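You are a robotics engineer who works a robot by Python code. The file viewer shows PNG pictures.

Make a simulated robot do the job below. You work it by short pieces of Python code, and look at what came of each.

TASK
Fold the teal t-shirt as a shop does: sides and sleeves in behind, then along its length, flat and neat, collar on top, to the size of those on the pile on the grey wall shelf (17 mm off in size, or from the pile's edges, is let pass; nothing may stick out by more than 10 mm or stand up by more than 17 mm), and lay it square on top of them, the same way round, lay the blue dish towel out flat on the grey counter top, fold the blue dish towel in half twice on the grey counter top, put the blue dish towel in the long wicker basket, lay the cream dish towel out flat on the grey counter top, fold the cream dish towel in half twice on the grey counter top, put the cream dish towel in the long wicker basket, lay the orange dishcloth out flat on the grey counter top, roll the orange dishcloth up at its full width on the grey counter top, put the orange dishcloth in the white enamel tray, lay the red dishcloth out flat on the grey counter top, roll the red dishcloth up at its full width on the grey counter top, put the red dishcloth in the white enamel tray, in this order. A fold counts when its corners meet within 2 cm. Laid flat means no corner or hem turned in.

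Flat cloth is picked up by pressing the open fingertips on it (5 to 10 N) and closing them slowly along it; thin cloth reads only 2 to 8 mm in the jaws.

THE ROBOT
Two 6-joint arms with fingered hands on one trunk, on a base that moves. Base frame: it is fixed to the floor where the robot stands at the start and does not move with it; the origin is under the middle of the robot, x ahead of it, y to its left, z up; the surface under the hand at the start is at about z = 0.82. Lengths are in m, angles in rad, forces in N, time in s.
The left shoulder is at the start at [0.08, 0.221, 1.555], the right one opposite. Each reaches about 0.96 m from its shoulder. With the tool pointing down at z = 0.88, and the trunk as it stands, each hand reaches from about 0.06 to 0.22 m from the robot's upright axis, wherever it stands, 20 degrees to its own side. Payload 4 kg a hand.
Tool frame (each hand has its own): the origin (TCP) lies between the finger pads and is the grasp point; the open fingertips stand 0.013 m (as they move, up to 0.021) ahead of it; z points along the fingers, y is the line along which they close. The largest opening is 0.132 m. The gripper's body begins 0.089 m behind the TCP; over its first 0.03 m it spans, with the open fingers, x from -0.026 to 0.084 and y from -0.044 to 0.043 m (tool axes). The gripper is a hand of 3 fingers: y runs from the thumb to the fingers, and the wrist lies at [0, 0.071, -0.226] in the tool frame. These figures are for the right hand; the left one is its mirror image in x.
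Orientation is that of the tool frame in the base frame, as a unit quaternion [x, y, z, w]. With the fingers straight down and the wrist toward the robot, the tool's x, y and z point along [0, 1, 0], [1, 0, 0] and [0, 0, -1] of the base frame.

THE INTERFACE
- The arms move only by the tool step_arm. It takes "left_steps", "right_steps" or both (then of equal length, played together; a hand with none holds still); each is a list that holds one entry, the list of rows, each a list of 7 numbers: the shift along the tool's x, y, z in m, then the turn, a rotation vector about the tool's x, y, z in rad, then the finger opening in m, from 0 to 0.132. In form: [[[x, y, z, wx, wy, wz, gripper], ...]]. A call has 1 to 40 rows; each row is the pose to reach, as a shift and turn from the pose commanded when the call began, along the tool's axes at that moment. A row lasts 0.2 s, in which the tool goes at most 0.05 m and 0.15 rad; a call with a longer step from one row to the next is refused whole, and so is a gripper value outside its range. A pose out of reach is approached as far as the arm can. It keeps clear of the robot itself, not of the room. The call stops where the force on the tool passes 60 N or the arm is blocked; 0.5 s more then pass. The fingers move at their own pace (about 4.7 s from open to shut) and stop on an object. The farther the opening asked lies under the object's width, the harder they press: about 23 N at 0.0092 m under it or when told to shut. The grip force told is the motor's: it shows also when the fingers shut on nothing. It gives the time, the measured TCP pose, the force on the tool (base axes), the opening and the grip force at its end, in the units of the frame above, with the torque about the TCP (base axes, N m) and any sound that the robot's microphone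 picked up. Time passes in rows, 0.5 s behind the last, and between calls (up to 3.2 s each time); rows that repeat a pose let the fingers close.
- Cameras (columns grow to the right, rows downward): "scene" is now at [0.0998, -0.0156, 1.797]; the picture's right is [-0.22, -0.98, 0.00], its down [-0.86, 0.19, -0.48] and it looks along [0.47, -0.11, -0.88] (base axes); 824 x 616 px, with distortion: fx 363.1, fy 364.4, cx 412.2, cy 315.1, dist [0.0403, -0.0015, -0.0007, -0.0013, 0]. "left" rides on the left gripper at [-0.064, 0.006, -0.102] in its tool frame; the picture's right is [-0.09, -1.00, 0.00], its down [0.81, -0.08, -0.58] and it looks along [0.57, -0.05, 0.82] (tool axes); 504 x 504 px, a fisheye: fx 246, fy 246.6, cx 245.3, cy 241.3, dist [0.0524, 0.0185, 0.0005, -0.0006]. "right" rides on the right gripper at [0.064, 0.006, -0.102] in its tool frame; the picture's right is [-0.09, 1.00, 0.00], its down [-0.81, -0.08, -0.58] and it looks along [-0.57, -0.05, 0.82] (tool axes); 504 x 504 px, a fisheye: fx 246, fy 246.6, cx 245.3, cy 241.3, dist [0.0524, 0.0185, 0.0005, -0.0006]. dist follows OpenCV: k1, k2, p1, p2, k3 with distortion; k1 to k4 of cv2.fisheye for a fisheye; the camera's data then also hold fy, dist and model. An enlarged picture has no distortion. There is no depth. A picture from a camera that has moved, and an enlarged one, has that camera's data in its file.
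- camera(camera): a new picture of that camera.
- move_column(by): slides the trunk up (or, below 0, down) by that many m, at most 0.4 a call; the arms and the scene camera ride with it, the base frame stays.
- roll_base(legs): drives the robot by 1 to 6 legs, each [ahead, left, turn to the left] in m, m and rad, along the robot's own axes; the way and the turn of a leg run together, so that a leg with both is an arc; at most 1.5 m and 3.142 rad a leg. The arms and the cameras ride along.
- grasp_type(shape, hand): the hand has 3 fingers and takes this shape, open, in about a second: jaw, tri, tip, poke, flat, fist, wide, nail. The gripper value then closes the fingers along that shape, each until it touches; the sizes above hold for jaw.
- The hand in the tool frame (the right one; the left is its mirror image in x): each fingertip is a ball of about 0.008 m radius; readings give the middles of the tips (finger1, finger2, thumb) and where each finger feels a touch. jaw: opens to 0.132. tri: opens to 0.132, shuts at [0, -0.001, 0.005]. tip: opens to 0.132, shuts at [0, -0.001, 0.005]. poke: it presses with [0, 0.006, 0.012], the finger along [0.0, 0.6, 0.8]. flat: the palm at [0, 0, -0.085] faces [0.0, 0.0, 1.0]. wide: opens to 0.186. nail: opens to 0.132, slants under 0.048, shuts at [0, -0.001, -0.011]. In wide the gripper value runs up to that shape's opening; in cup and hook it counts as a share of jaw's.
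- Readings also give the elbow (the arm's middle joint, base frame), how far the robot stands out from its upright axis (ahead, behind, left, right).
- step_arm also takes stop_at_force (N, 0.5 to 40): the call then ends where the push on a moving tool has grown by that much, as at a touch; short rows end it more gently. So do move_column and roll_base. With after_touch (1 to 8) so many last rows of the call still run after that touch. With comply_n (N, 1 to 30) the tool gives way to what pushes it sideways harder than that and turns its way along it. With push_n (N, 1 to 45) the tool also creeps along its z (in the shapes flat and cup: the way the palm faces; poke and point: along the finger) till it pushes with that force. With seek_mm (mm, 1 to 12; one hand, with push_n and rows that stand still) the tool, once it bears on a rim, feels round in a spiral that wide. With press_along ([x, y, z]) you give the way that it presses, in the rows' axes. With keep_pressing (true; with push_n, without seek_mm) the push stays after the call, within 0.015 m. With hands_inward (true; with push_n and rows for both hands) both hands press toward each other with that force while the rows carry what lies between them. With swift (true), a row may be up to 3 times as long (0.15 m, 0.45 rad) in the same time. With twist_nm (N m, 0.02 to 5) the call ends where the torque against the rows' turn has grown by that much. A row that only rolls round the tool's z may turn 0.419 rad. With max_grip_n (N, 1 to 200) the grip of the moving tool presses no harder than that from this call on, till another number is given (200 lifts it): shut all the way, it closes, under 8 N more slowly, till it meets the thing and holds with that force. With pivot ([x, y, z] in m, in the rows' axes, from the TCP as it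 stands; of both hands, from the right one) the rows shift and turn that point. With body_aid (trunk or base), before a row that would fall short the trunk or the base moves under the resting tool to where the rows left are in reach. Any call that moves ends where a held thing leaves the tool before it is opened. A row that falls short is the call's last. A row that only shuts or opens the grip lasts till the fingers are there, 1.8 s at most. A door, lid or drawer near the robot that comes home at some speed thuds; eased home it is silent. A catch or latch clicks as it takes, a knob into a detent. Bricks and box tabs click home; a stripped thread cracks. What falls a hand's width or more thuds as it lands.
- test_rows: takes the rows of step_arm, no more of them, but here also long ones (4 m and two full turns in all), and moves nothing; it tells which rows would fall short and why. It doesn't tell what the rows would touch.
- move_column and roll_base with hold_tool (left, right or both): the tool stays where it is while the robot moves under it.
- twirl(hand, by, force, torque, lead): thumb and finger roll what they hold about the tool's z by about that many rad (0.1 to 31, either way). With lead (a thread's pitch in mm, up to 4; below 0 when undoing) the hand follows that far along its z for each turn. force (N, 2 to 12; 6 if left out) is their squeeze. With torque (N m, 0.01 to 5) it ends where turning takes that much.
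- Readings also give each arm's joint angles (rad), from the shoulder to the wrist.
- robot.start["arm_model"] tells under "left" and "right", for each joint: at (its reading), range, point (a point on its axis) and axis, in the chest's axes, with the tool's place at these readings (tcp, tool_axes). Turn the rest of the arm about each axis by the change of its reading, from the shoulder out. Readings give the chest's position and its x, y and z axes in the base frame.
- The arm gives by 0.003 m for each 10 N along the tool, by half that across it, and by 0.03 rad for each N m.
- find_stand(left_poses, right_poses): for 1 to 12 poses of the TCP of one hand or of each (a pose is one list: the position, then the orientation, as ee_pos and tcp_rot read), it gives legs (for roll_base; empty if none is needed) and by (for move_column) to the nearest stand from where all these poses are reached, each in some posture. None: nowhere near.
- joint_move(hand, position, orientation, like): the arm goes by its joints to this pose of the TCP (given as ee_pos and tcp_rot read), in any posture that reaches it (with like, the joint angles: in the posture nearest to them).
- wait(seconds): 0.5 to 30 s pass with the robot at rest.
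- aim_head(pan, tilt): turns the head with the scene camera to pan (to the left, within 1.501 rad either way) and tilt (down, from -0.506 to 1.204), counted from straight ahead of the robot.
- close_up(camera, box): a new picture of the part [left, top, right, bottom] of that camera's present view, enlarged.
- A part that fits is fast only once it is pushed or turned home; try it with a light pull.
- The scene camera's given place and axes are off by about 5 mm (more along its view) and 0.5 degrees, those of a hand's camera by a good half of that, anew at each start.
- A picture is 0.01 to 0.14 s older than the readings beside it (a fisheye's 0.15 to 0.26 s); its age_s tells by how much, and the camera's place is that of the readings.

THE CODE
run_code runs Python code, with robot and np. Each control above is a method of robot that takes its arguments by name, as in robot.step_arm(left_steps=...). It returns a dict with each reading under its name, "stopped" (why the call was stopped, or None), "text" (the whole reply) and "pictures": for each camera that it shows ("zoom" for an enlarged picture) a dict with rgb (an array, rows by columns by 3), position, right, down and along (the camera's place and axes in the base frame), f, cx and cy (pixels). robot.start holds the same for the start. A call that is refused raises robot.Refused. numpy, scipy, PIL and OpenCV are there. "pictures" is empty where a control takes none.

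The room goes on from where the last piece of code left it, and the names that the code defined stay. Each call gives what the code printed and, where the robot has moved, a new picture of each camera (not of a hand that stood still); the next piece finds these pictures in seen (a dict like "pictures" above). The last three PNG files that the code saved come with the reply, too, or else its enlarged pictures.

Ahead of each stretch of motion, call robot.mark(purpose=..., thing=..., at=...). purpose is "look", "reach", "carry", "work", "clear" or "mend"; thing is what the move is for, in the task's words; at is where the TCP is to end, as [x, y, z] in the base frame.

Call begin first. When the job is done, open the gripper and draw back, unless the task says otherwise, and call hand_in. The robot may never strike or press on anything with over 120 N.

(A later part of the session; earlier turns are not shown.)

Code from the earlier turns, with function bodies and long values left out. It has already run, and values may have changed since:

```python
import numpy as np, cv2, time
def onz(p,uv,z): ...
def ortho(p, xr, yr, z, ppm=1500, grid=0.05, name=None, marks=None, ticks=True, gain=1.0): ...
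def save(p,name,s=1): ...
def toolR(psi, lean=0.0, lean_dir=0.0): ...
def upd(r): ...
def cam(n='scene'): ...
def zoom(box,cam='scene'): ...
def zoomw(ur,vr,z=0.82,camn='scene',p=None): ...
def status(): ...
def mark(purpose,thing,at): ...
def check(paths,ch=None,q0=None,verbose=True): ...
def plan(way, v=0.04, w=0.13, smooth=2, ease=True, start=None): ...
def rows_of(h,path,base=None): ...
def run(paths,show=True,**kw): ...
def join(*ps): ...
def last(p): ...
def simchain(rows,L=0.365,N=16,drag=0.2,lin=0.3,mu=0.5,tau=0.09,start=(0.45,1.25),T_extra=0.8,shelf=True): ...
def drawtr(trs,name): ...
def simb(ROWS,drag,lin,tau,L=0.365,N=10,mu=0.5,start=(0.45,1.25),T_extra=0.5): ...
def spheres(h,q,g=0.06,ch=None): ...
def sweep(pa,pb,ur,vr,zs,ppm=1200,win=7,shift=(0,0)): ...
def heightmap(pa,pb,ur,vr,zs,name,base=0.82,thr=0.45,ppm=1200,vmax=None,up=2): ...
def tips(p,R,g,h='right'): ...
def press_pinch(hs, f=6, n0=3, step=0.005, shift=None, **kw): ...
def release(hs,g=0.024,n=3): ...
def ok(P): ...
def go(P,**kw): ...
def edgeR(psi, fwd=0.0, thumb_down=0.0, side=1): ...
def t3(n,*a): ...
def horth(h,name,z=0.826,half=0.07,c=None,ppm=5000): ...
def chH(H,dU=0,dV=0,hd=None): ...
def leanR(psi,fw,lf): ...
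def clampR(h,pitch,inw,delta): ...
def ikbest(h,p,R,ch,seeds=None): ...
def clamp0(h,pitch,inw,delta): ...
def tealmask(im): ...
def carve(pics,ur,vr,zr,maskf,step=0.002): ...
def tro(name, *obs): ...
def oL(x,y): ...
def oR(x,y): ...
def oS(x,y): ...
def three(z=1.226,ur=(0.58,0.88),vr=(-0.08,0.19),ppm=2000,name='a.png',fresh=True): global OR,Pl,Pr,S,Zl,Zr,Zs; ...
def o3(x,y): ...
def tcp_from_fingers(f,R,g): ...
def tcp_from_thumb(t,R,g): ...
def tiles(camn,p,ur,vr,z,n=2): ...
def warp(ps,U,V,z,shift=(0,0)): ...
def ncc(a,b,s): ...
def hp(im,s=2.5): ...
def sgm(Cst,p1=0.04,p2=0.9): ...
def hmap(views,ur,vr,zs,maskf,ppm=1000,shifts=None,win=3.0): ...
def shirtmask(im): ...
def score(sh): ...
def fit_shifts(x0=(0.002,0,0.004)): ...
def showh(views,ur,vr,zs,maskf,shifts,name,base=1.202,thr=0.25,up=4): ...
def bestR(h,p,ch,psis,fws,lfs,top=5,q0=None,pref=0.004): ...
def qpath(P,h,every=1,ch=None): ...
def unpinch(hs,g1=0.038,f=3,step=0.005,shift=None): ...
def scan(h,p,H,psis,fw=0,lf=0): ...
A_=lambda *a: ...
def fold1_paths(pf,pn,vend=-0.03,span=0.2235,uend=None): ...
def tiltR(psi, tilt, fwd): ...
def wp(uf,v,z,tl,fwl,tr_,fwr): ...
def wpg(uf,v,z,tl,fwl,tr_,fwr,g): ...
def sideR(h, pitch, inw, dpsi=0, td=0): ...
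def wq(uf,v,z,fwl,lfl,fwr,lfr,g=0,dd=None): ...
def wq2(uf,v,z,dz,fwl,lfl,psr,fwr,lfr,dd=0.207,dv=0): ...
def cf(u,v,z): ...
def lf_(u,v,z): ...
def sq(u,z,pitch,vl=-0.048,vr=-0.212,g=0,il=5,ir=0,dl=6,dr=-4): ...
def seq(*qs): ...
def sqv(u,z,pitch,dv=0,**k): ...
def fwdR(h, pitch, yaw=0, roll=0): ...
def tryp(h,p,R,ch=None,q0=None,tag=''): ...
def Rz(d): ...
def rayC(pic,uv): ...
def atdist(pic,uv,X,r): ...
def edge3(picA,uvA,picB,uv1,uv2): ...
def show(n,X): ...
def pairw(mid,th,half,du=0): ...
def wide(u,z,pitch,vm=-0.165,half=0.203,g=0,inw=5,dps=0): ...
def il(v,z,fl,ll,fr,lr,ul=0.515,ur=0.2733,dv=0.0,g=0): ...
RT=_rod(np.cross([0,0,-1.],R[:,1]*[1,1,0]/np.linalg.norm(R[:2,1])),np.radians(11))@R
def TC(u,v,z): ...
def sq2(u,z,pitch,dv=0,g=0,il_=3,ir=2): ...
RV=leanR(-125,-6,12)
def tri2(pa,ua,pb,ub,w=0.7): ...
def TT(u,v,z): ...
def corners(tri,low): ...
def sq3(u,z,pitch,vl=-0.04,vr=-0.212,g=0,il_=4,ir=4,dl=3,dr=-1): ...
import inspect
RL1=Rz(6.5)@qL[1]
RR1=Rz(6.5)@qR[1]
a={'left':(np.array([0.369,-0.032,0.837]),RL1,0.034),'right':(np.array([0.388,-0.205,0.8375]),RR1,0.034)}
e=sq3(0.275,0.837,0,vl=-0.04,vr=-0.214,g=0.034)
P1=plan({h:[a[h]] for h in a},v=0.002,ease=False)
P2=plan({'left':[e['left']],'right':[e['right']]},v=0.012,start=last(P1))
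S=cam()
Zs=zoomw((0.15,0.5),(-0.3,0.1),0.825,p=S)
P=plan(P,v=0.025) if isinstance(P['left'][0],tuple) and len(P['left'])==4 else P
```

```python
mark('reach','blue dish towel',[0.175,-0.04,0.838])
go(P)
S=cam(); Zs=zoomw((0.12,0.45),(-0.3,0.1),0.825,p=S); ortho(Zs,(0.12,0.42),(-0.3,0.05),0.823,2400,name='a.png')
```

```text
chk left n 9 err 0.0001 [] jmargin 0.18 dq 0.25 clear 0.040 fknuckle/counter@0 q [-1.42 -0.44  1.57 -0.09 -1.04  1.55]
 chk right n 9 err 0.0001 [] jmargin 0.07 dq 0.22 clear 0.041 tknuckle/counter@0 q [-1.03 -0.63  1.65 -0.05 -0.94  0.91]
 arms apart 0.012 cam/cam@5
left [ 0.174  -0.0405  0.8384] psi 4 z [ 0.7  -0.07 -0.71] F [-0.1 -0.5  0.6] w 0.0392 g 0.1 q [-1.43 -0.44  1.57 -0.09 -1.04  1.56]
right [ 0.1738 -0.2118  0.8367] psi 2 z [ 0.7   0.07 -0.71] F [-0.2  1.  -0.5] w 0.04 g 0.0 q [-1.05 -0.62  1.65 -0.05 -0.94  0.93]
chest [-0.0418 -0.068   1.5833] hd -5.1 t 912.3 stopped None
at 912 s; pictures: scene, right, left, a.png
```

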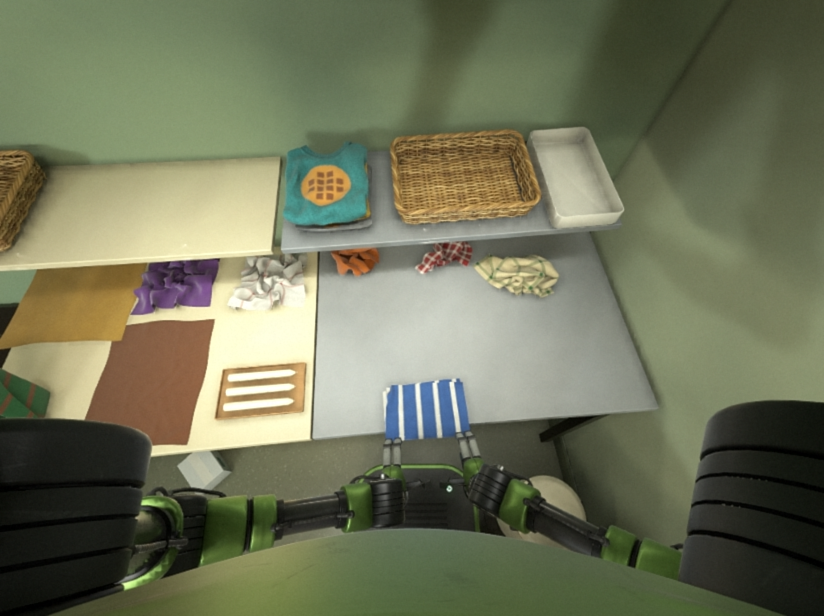

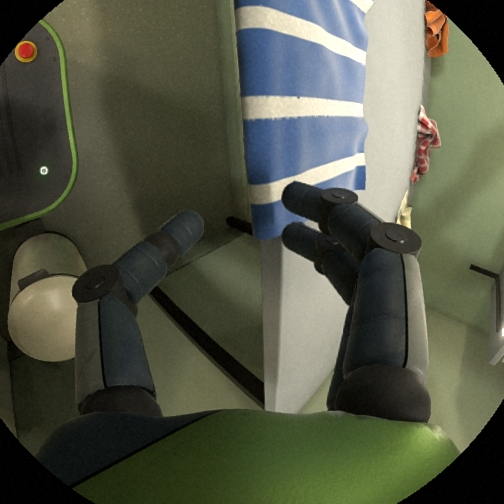

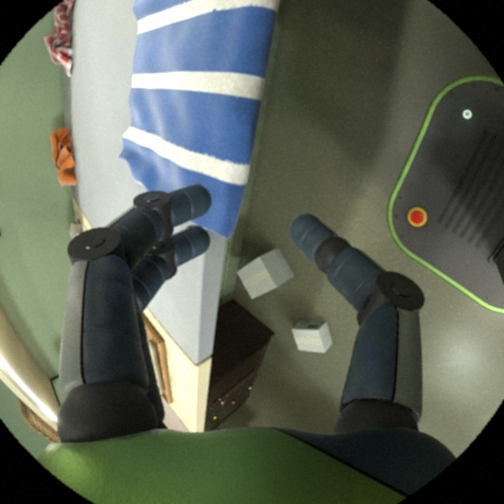

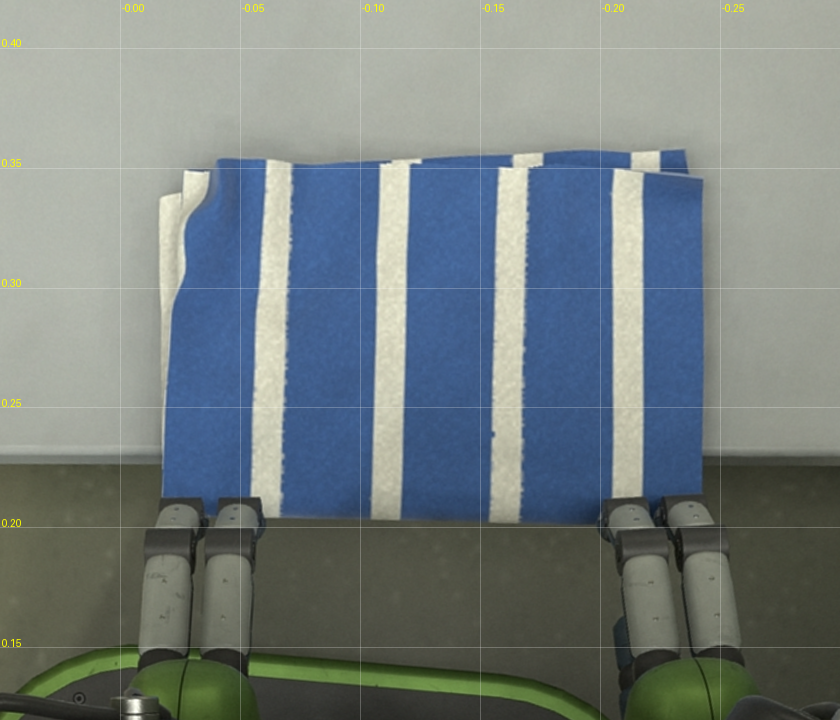

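```python
L=cam('left'); R_=cam('right')
ZL=zoom([190,0,330,260],'left'); ZR=zoom([190,0,330,260],'right')
save(ZL['rgb'],'a.png'); save(ZR['rgb'],'b.png')
print(ZL['rgb'].shape)
for z in [0.81,0.82,0.83]:
    print(z,'L',[onz(L,uv,z) for uv in [(232,236),(247,175),(262,88)]],'R',[onz(R_,uv,z) for uv in [(255,238),(250,195),(243,108)]])
```

```text
(504, 504, 3)
0.81 L [array([ 0.2092, -0.0105,  0.81  ]), array([ 0.204 , -0.0565,  0.81  ]), array([ 0.2033, -0.1084,  0.81  ])] R [array([ 0.2053, -0.2421,  0.81  ]), array([ 0.2033, -0.2099,  0.81  ]), array([ 0.2029, -0.1571,  0.81  ])]
0.82 L [array([ 0.1999, -0.0184,  0.82  ]), array([ 0.1952, -0.0602,  0.82  ]), array([ 0.1945, -0.1073,  0.82  ])] R [array([ 0.1954, -0.2339,  0.82  ]), array([ 0.1936, -0.2047,  0.82  ]), array([ 0.1932, -0.1569,  0.82  ])]
0.83 L [array([ 0.1906, -0.0262,  0.83  ]), array([ 0.1864, -0.0639,  0.83  ]), array([ 0.1858, -0.1063,  0.83  ])] R [array([ 0.1855, -0.2257,  0.83  ]), array([ 0.1839, -0.1996,  0.83  ]), array([ 0.1836, -0.1568,  0.83  ])]
at 912 s; pictures: a.png, b.png
```

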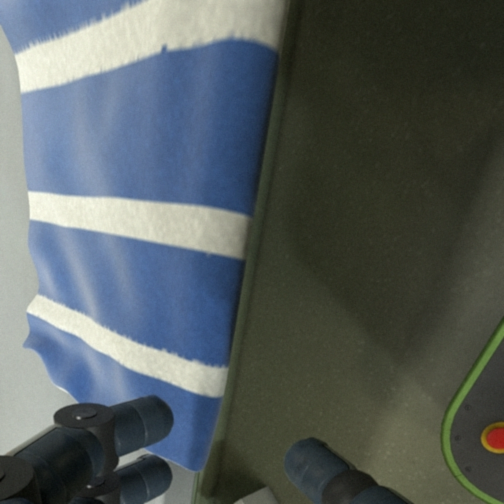

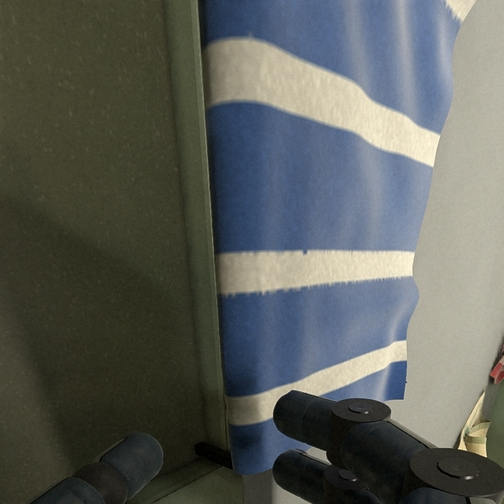

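```python
def byth(u,z,pitch,g,vl=-0.04,vr=-0.213,gc=None):
    q=sq3(u,z,pitch,vl=vl,vr=vr,g=g); out={}
    for h in q:
        p_,R_,_=q[h]
        t=tcp_from_thumb(np.array([u,p_[1],z]),R_,g)
        out[h]=(t,R_,g if gc is None else gc)
    return out
def rows_pairs(*prs):
    return {h:[p_[h] for p_ in prs] for h in prs[0]}
W=[byth(0.165,0.806,45,0.044),byth(0.178,0.801,45,0.047),byth(0.192,0.800,45,0.047),byth(0.202,0.801,45,0.046),byth(0.204,0.803,45,0.043),
   byth(0.2055,0.806,45,0.038),byth(0.207,0.809,45,0.032),byth(0.208,0.812,45,0.026),byth(0.209,0.816,45,0.021),byth(0.210,0.820,45,0.016),byth(0.211,0.823,45,0.011),byth(0.212,0.826,45,0.008,gc=0),byth(0.212,0.826,45,0.008,gc=0),byth(0.212,0.826,45,0.008,gc=0)]
P=rows_pairs(*W)
for w_ in W[::3]: print(w_['right'][0],tips(*w_['right']))
ok(P)
```

```text
[ 0.1841 -0.2127  0.8308] [array([ 0.208 , -0.1999,  0.8489]), array([ 0.2095, -0.2238,  0.848 ]), array([ 0.165, -0.213,  0.806])]
[ 0.2218 -0.2127  0.8265] [array([ 0.2465, -0.1999,  0.8453]), array([ 0.2479, -0.2238,  0.8444]), array([ 0.202, -0.213,  0.801])]
[ 0.2218 -0.2128  0.8295] [array([ 0.2416, -0.2001,  0.8434]), array([ 0.243 , -0.224 ,  0.8425]), array([ 0.207, -0.213,  0.809])]
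[ 0.2192 -0.213   0.8349] [array([ 0.2333, -0.2004,  0.8431]), array([ 0.2347, -0.2243,  0.8422]), array([ 0.21 , -0.213,  0.82 ])]
[ 0.2184 -0.2131  0.838 ] [array([ 0.2268, -0.2006,  0.8406]), array([ 0.2283, -0.2245,  0.8397]), array([ 0.2148, -0.2129,  0.8288])]
at 912 s; pictures: scene
```

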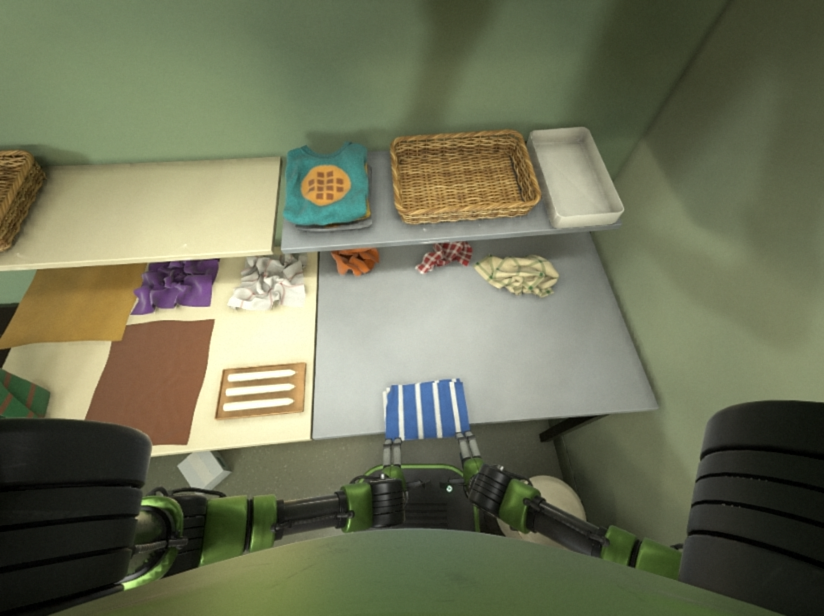

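```python
print(ok(P)); 
mark('reach','blue dish towel',[0.218,-0.04,0.838])
run(P)
S=cam(); Zs=zoomw((0.12,0.45),(-0.3,0.1),0.825,p=S); ortho(Zs,(0.12,0.42),(-0.3,0.05),0.823,2400,name='a.png')
```

```text
True
left [ 0.2188 -0.0392  0.8375] psi 4 z [ 0.7  -0.07 -0.71] F [ 0.2 -1.   0. ] w 0.0 g 1.6 q [-1.17 -0.43  1.56 -0.06 -1.02  1.28]
right [ 0.2183 -0.213   0.8387] psi 1 z [ 0.71  0.07 -0.7 ] F [ 0.3  1.2 -1.4] w 0.0096 g 9.1 q [-0.74 -0.56  1.63 -0.02 -0.97  0.6 ]
chest [-0.0419 -0.0679  1.5833] hd -5.1 t 915.7 stopped None
at 916 s; pictures: scene, right, left, a.png
```

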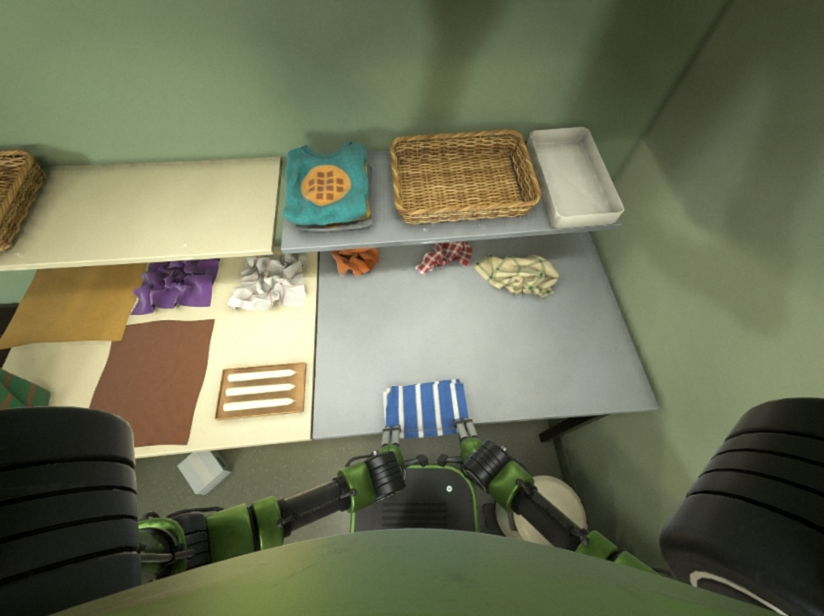

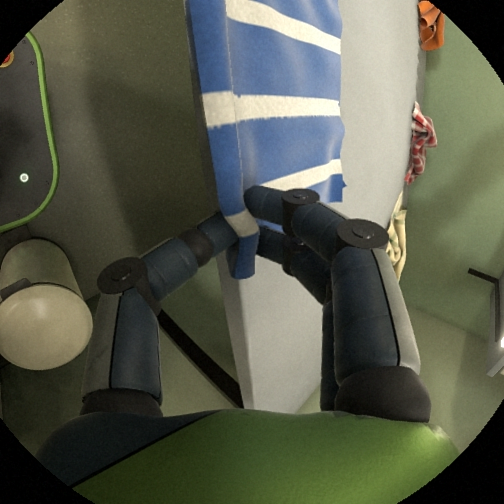

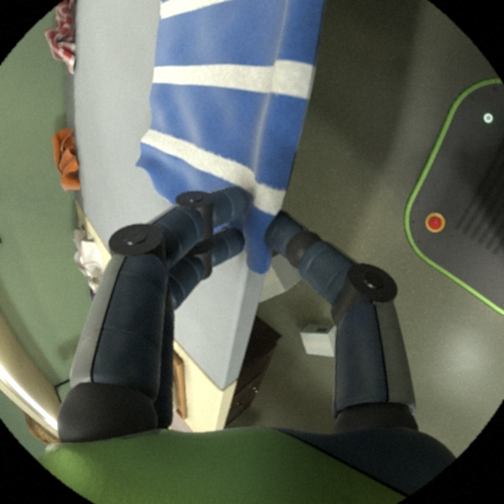

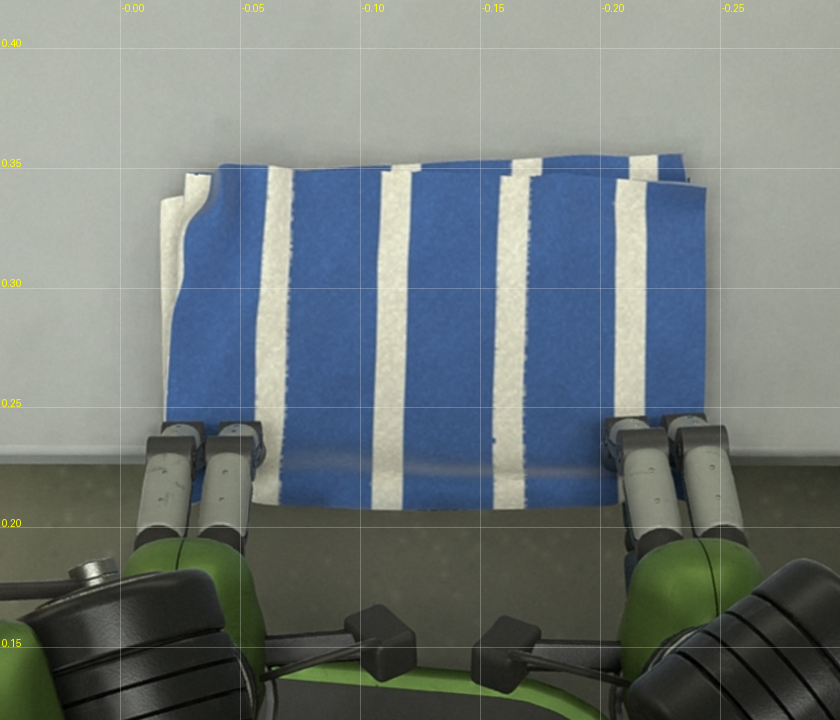

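```python
ZL=zoom([195,150,315,290],'left'); ZR=zoom([185,150,305,290],'right')
save(ZL['rgb'],'a.png'); save(ZR['rgb'],'b.png')
upd(robot.wait(seconds=0.5)); status()
```

```text
left [ 0.2188 -0.0394  0.8376] psi 4 z [ 0.7  -0.07 -0.71] F [-0.1 -1.7  0.2] w 0.0 g 8.8 q [-1.17 -0.43  1.56 -0.06 -1.02  1.28]
right [ 0.2183 -0.2129  0.8387] psi 1 z [ 0.71  0.07 -0.7 ] F [ 0.3  1.8 -1.4] w 0.0086 g 9.4 q [-0.74 -0.56  1.63 -0.02 -0.97  0.61]
chest [-0.0419 -0.0679  1.5833] hd -5.1 t 916.4 stopped None
at 916 s; pictures: scene, a.png, b.png
```

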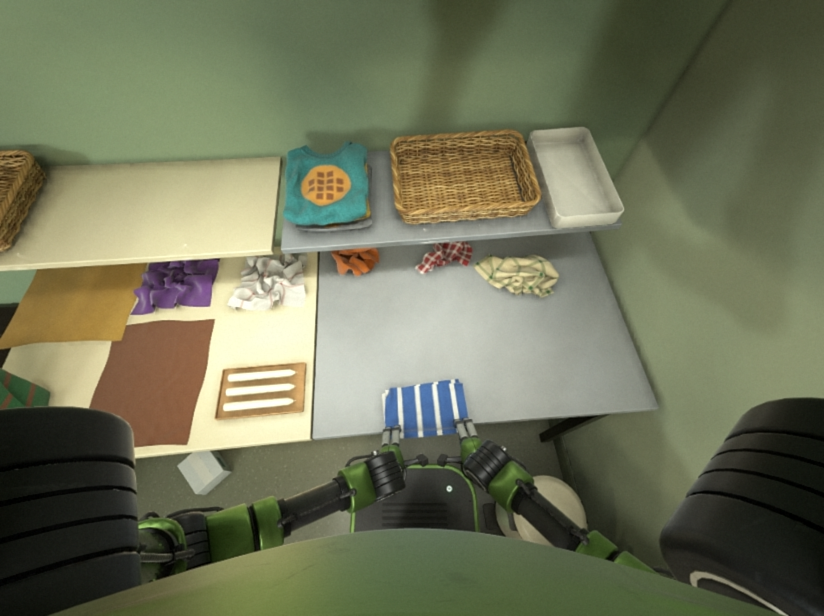

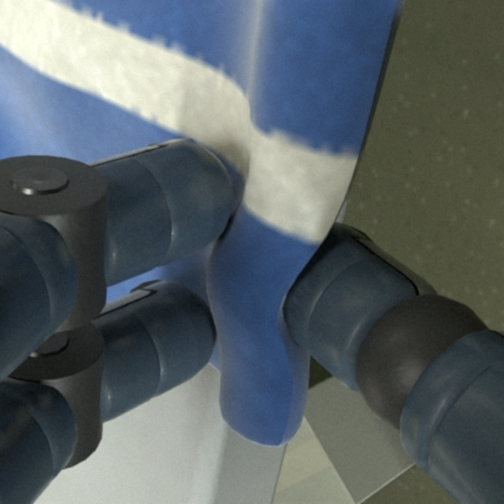

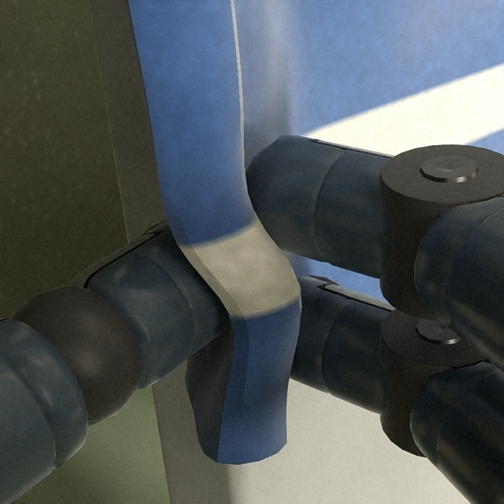

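```python
for pitch in [55,65,75,85]:
  for u,z in [(0.22,0.835),(0.26,0.85),(0.30,0.87),(0.36,0.95),(0.40,0.99)]:
    P=seq(sq3(0.25,0.9,45,vr=-0.213),sq3(0.33,0.96,55,vr=-0.213),sq3(u,z,pitch,vr=-0.213))
    print(pitch,u,z,ok(P),end=' | ')
  print()
P=seq(sq3(0.25,0.9,45,vr=-0.213),sq3(0.33,0.96,55,vr=-0.213),sq3(0.26,0.85,70,vr=-0.213)); check(P)
P=seq(sq3(0.25,0.9,45,vr=-0.213),sq3(0.33,0.96,55,vr=-0.213),sq3(0.22,0.835,70,vr=-0.213)); check(P)
```

```text
55 0.22 0.835 True | 55 0.26 0.85 True | 55 0.3 0.87 True | 55 0.36 0.95 True | 55 0.4 0.99 True | 
65 0.22 0.835 True | 65 0.26 0.85 True | 65 0.3 0.87 True | 65 0.36 0.95 True | 65 0.4 0.99 True | 
75 0.22 0.835 True | 75 0.26 0.85 True | 75 0.3 0.87 True | 75 0.36 0.95 True | 75 0.4 0.99 True | 
85 0.22 0.835 True | 85 0.26 0.85 True | 85 0.3 0.87 True | 85 0.36 0.95 True | 85 0.4 0.99 True | 
 chk left n 3 err 0.0000 [] jmargin 0.49 dq 0.90 clear -0.006 tknuckle/counter@2 q [-1.37 -0.35  1.32 -0.65 -0.92  1.83]
 chk right n 3 err 0.0000 [] jmargin 0.58 dq 0.97 clear -0.006 tknuckle/counter@2 q [-0.95 -0.52  1.4  -0.67 -0.6   1.3 ]
 arms apart 0.013 cam/cam@0
 chk left n 3 err 0.0000 [] jmargin 0.25 dq 1.13 clear 0.034 tknuckle/counter@2 q [-1.61 -0.32  1.24 -0.64 -1.    2.05]
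 chk right n 3 err 0.0000 [] jmargin 0.46 dq 1.45 clear 0.034 tknuckle/counter@2 q [-1.41 -0.52  1.34 -0.74 -0.78  1.78]
 arms apart 0.013 cam/cam@2
at 916 s; pictures: scene
```

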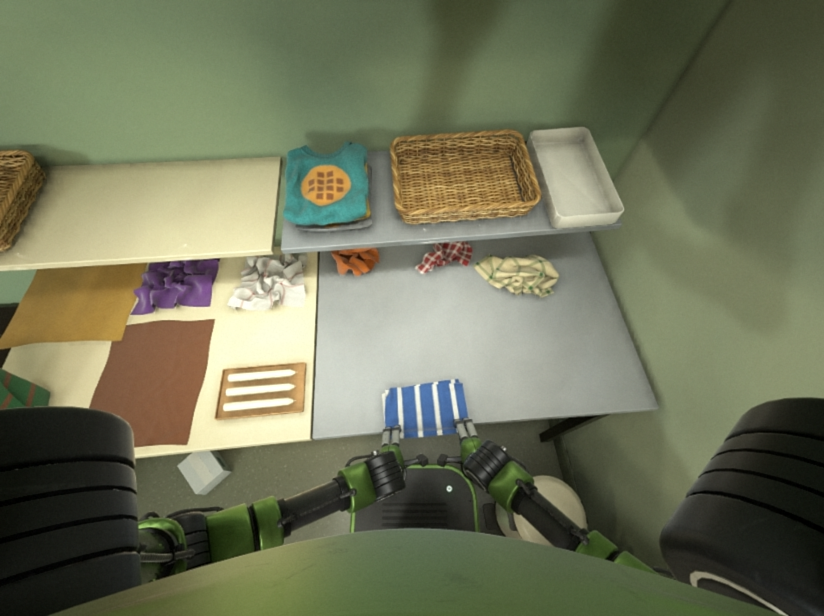

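```python
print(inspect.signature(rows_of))
def trows(P,n=40):
    kw={}
    for h in P:
        pp=P[h]
        if len(pp)>n:
            idx=np.unique(np.round(np.linspace(0,len(pp)-1,n)).astype(int)); pp=[pp[i] for i in idx]
        kw[h+'_steps']=[rows_of(h,pp)]
    r=robot.test_rows(**kw); print(r['text'][:700]); return r
for pe in [60,70,78]:
    W=seq(sq3(0.235,0.885,45,vr=-0.213),sq3(0.29,0.95,52,vr=-0.213),sq3(0.36,0.992,62,vr=-0.213),sq3(0.365,0.965,pe,vr=-0.213),sq3(0.325,0.93,pe,vr=-0.213),sq3(0.265,0.88,pe,vr=-0.213),sq3(0.213,0.835,pe,vr=-0.213))
    P=plan(W,v=0.02); print(pe,len(P['left'])); check(P)
    try: trows(P)
    except Exception as e: print('ERR',e)
```

```text
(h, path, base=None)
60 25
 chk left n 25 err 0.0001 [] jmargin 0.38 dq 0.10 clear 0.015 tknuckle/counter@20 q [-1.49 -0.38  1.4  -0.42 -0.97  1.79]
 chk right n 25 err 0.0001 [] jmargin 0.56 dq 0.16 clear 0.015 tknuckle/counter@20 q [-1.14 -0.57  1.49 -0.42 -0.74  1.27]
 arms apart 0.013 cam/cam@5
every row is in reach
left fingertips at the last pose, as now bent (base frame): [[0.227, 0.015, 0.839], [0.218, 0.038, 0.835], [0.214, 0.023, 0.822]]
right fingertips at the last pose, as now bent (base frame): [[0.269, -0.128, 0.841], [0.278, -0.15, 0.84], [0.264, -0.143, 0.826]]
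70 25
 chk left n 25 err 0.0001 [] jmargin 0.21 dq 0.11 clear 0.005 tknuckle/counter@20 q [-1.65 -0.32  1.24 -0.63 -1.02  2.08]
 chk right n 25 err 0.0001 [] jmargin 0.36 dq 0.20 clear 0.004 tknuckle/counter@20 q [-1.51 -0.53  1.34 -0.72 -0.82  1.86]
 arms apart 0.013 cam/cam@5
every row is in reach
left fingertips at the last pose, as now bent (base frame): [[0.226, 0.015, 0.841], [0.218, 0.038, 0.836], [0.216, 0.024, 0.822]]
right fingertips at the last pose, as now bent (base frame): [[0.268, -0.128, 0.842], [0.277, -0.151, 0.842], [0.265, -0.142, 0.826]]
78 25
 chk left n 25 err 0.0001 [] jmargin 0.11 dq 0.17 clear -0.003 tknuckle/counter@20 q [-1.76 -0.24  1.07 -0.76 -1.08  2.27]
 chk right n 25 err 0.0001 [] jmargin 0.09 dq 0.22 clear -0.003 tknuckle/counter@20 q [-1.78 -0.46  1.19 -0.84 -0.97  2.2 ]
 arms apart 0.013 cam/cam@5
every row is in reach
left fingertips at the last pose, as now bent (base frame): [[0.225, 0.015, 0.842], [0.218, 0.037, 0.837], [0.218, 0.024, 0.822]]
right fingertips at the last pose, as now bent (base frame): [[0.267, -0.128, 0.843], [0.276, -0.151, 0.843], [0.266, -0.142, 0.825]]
at 916 s; pictures: scene
```

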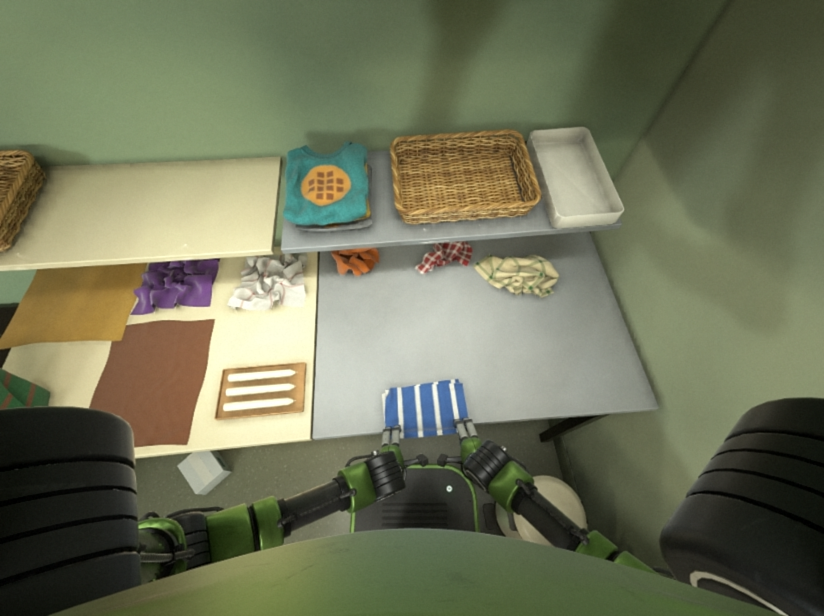

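```python
def q3(u,z,p,g=0): return sq3(u,z,p,vl=-0.0395,vr=-0.2135,g=g)
W=seq(q3(0.235,0.885,45),q3(0.29,0.95,52),q3(0.345,0.985,60),q3(0.395,0.99,66))
P=plan(W,v=0.022)
mark('work','blue dish towel',[0.395,-0.04,0.99])
go(P)
S=cam(); Z=zoom([360,330,500,440],'scene'); save(Z['rgb'],'a.png')
```

```text
chk left n 14 err 0.0001 [] jmargin 0.65 dq 0.07 clear 0.045 tknuckle/counter@1 q [-0.7  -0.38  1.84 -0.28 -1.09  0.85]
 chk right n 14 err 0.0001 [] jmargin 0.56 dq 0.07 clear 0.045 tknuckle/counter@1 q [-0.4  -0.43  1.87 -0.11 -1.    0.29]
 arms apart 0.013 cam/cam@0
left [ 0.3948 -0.0396  0.9907] psi 7 z [ 0.91 -0.08 -0.4 ] F [-0.7 -1.6  0.8] w 0.0 g 9.6 q [-0.71 -0.39  1.85 -0.29 -1.08  0.85]
right [ 0.3959 -0.2133  0.9886] psi 2 z [ 0.91  0.07 -0.41] F [-0.4  2.  -0.5] w 0.007 g 8.9 q [-0.41 -0.43  1.88 -0.11 -1.    0.28]
chest [-0.0412 -0.0679  1.5833] hd -5.1 t 920.0 stopped None
at 921 s; pictures: scene, right, left, a.png
```

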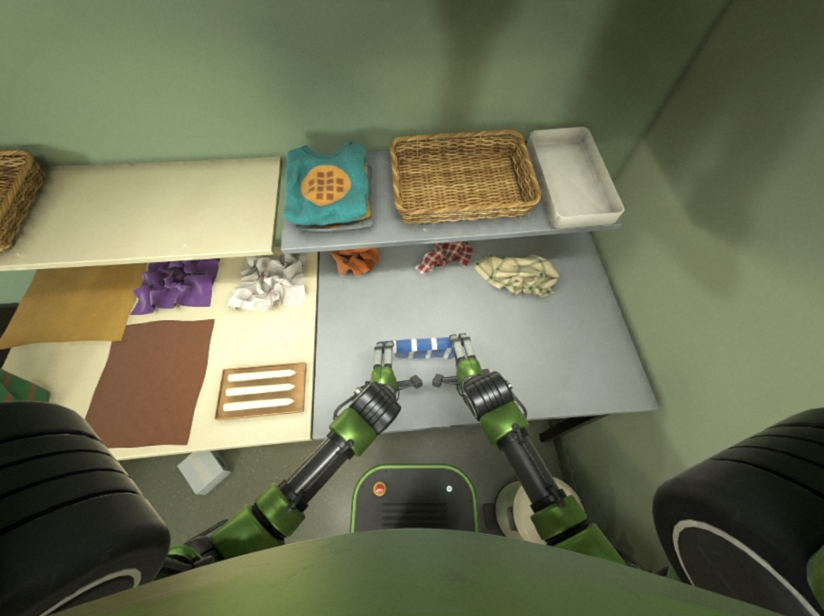

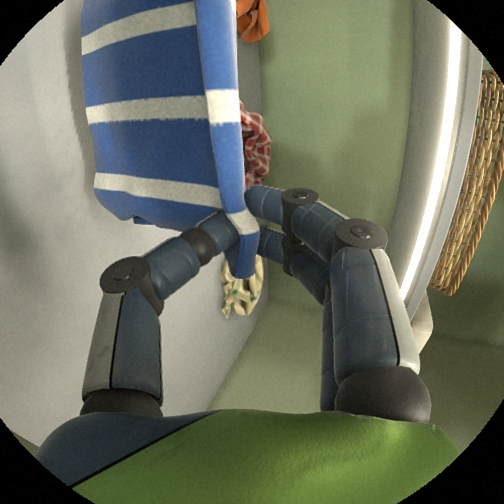

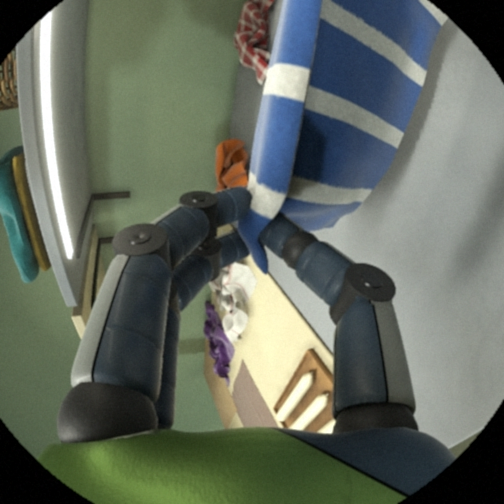

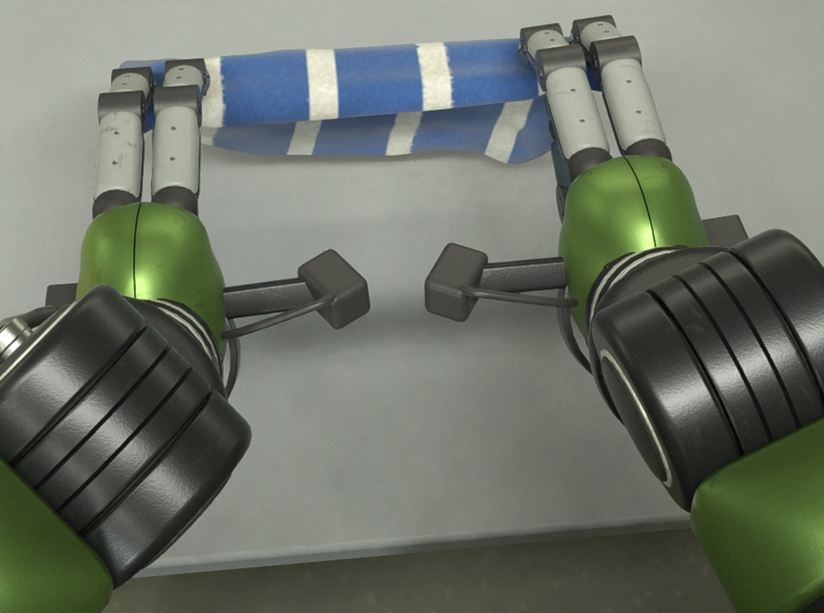

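```python
ZR=zoom([80,160,180,260],'right'); ZL=zoom([285,150,395,260],'left')
save(ZL['rgb'],'a.png'); save(ZR['rgb'],'b.png')
R_=cam('right')
print(tri2(R_,(97,185),Z,(503,160)))
print(tri2(R_,(88,115),Z,(400,153)))
```

```text
(array([ 0.4123, -0.2023,  0.8422]), np.float64(0.001968064579201461))
(array([ 0.4106, -0.1466,  0.8608]), np.float64(0.0062023477828418265))
at 921 s; pictures: a.png, b.png
```

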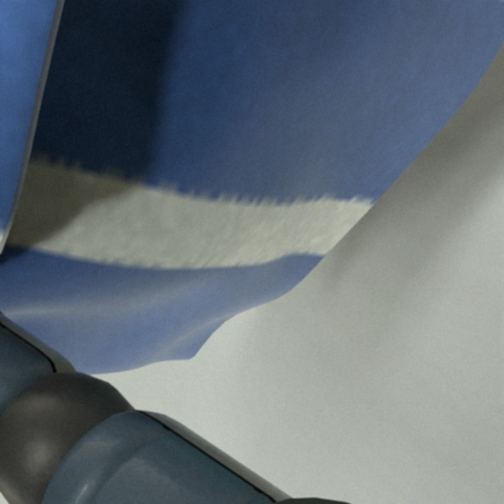

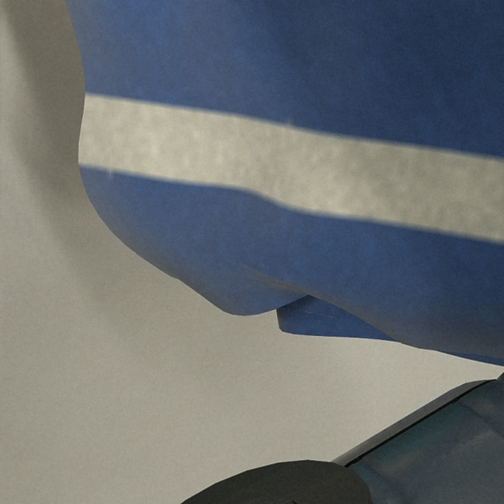

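```python
W=seq(q3(0.388,0.964,69),q3(0.345,0.941,70),q3(0.30,0.917,70),q3(0.258,0.889,70),q3(0.225,0.858,70),q3(0.213,0.834,70))
P=plan(W,v=0.012)
check(P)
mark('work','blue dish towel',[0.213,-0.04,0.834])
run(P)
S=cam(); Zs=zoomw((0.12,0.45),(-0.3,0.1),0.825,p=S); ortho(Zs,(0.12,0.42),(-0.3,0.05),0.823,2400,name='a.png')
```

```text
chk left n 23 err 0.0000 [] jmargin 0.21 dq 0.06 clear 0.015 tknuckle/counter@16 q [-1.66 -0.32  1.23 -0.63 -1.02  2.08]
 chk right n 23 err 0.0001 [] jmargin 0.35 dq 0.12 clear 0.015 tknuckle/counter@16 q [-1.52 -0.53  1.34 -0.72 -0.82  1.86]
 arms apart 0.014 cam/cam@21
left [ 0.2127 -0.0403  0.8344] psi 9 z [ 0.94 -0.07 -0.34] F [-0.3 -1.6  1.2] w 0.0 g 9.1 q [-1.67 -0.32  1.24 -0.63 -1.03  2.09]
right [ 0.2133 -0.2138  0.8339] psi 3 z [ 0.94  0.06 -0.34] F [-0.3  2.  -1.3] w 0.007 g 9.1 q [-1.56 -0.52  1.34 -0.72 -0.85  1.89]
chest [-0.0415 -0.0683  1.5833] hd -5.1 t 925.9 stopped None
at 926 s; pictures: scene, right, left, a.png
```

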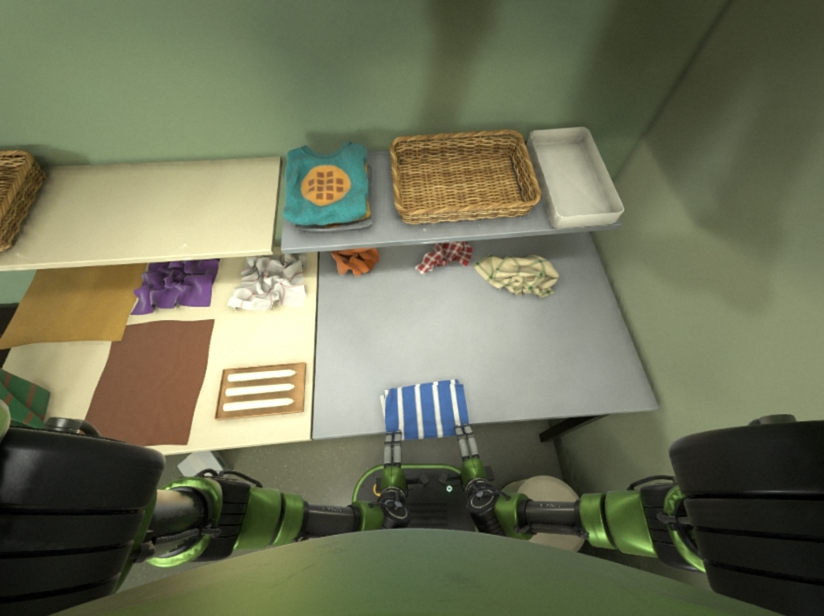

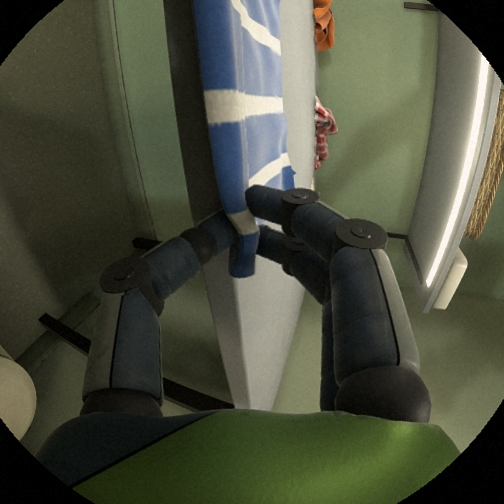

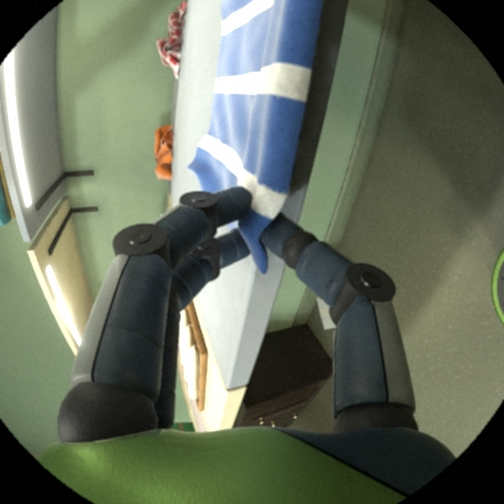

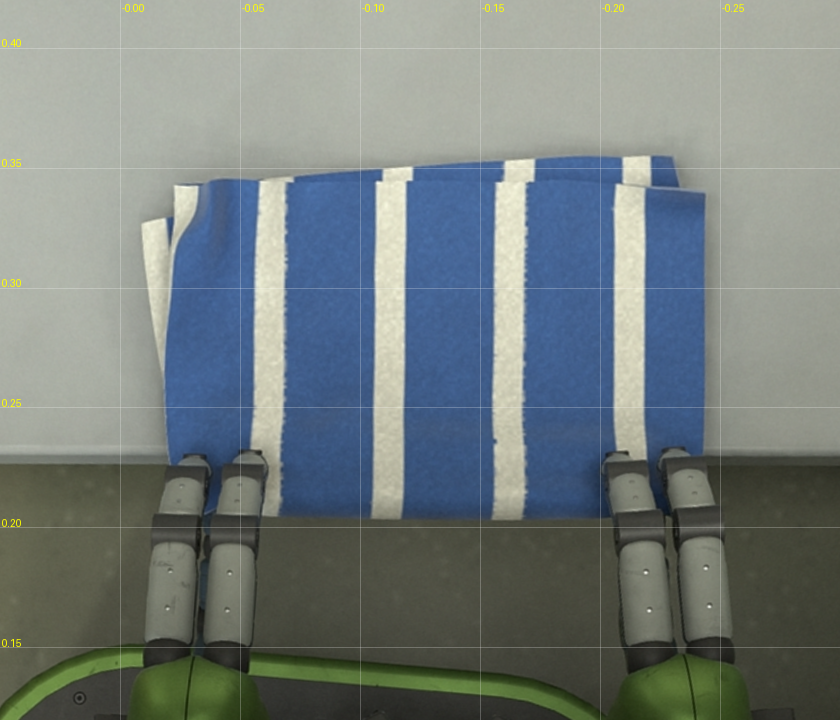

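```python
Z=zoomw((0.27,0.37),(-0.09,0.01),0.825,p=S); save(Z['rgb'],'a.png')
Z2=zoomw((0.30,0.38),(-0.27,-0.17),0.825,p=S); save(Z2['rgb'],'b.png')
ZR=zoom([255,135,325,205],'right'); ZL=zoom([175,125,255,205],'left')
import cv2
save(np.hstack([ZL['rgb'],ZR['rgb']]),'c.png')
```

```text
at 926 s; pictures: a.png, b.png, c.png
```

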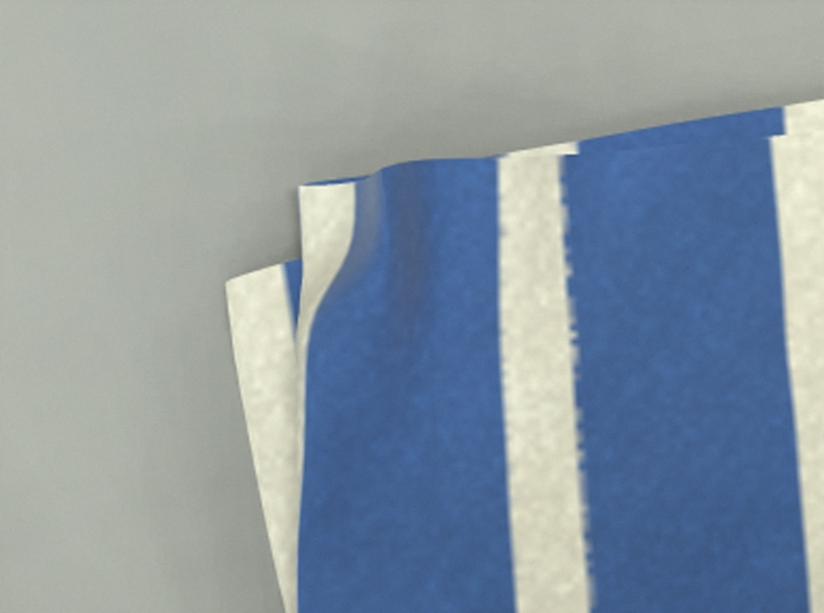

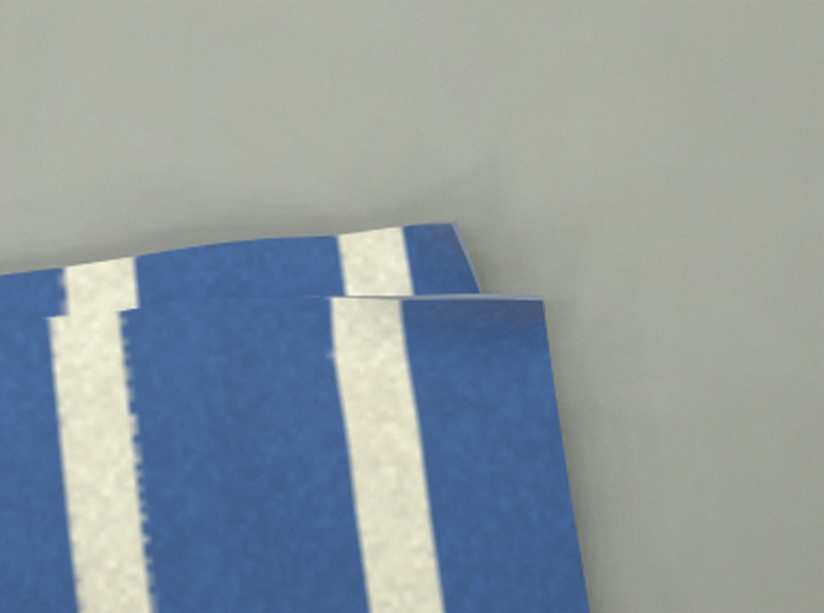

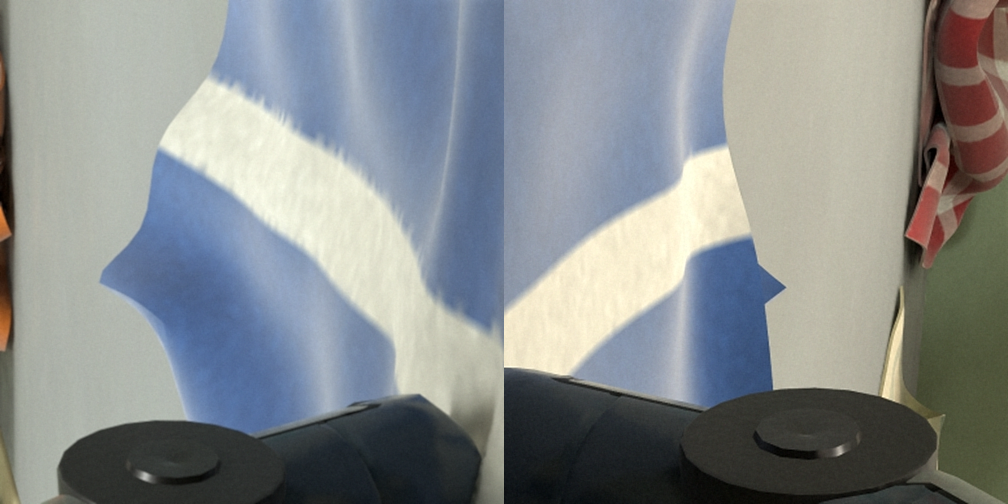

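```python
print('B',tri2(ZR,(282,288),Z2,(455,224)))
print('pleat',tri2(ZL,(100,280),Z,(385,165)))
print('Chem stripe',tri2(ZR,(246,236),Z2,(402,298)),tri2(ZR,(223,146),Z2,(331,297)))
for z in [0.83,0.84,0.85]: print(z,onz(Z2,(543,298),z))
```

```text
B (array([ 0.3509, -0.2265,  0.8361]), np.float64(0.0032153732454755944))
pleat (array([ 0.338 , -0.0369,  0.844 ]), np.float64(0.0034239972535002098))
Chem stripe (array([ 0.3394, -0.216 ,  0.8326]), np.float64(0.003049015880954879)) (array([ 0.3417, -0.2043,  0.8286]), np.float64(0.0028338961192882575))
0.83 [ 0.3375 -0.2431  0.83  ]
0.84 [ 0.3346 -0.2414  0.84  ]
0.85 [ 0.3318 -0.2398  0.85  ]
at 926 s; pictures: none, as the robot has not moved
```

```python
W=[q3(0.2125,0.8335,70,g=0.012),q3(0.212,0.833,70,g=0.018),q3(0.2115,0.8325,70,g=0.024),q3(0.209,0.832,70,g=0.03),q3(0.20,0.832,69,g=0.035),q3(0.187,0.835,67,g=0.04),q3(0.178,0.848,63,g=0.04)]
P0=rows_pairs(*W)
q=q3(0.2,0.89,45,g=0.045); q2=q3(0.27,0.91,15,g=0.05)
RLa=toolR(80) if False else None
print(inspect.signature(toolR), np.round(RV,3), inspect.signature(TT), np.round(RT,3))
print(np.round(leanR(80,0,0),3))
```

```text
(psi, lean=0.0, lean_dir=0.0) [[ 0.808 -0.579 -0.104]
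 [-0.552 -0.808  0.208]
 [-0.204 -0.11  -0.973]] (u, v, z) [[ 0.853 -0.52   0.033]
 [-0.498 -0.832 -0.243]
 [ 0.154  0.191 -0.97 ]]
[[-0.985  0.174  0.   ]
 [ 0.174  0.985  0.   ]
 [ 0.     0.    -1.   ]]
at 926 s; pictures: none, as the robot has not moved
```

```python
A3=np.array
Wl=[q3(0.2,0.89,45,g=0.045)['left'],(A3([0.255,-0.035,0.90]),Rz(25)@q3(0,0,15)['left'][1],0.045),(A3([0.30,-0.04,0.878]),leanR(80,0,0),0.045)]
Wr=[(A3([0.2,-0.23,0.89]),q3(0,0,45)['right'][1],0.05),(A3([0.27,-0.265,0.91]),Rz(-30)@q3(0,0,12)['right'][1],0.06),(A3([0.335,-0.285,0.89]),leanR(-85,-3,6),0.07),(A3([0.372,-0.275,0.858]),RV,0.07)]
P1=plan({'left':Wl,'right':Wr},w=0.14,start=last(P0))
P=join(P0,P1); print(len(P['left'])); check(P); trows(P);
```

```text
25
 chk left n 25 err 0.0001 [] jmargin 0.11 dq 0.27 clear 0.043 tknuckle/counter@0 q [-0.33 -0.22  1.59  0.71 -1.26  1.63]
 chk right n 25 err 0.0001 [] jmargin 0.08 dq 0.57 clear 0.042 tknuckle/counter@0 q [ 0.16 -0.05  1.43  0.75 -1.7   1.23]
 arms apart 0.014 cam/cam@5
every row is in reach
left fingertips at the last pose, as now bent (base frame): [[0.309, 0.058, 0.871], [0.286, 0.052, 0.873], [0.3, 0.039, 0.873]]
right fingertips at the last pose, as now bent (base frame): [[0.418, -0.178, 0.884], [0.396, -0.187, 0.885], [0.401, -0.167, 0.889]]
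at 926 s; pictures: scene
```

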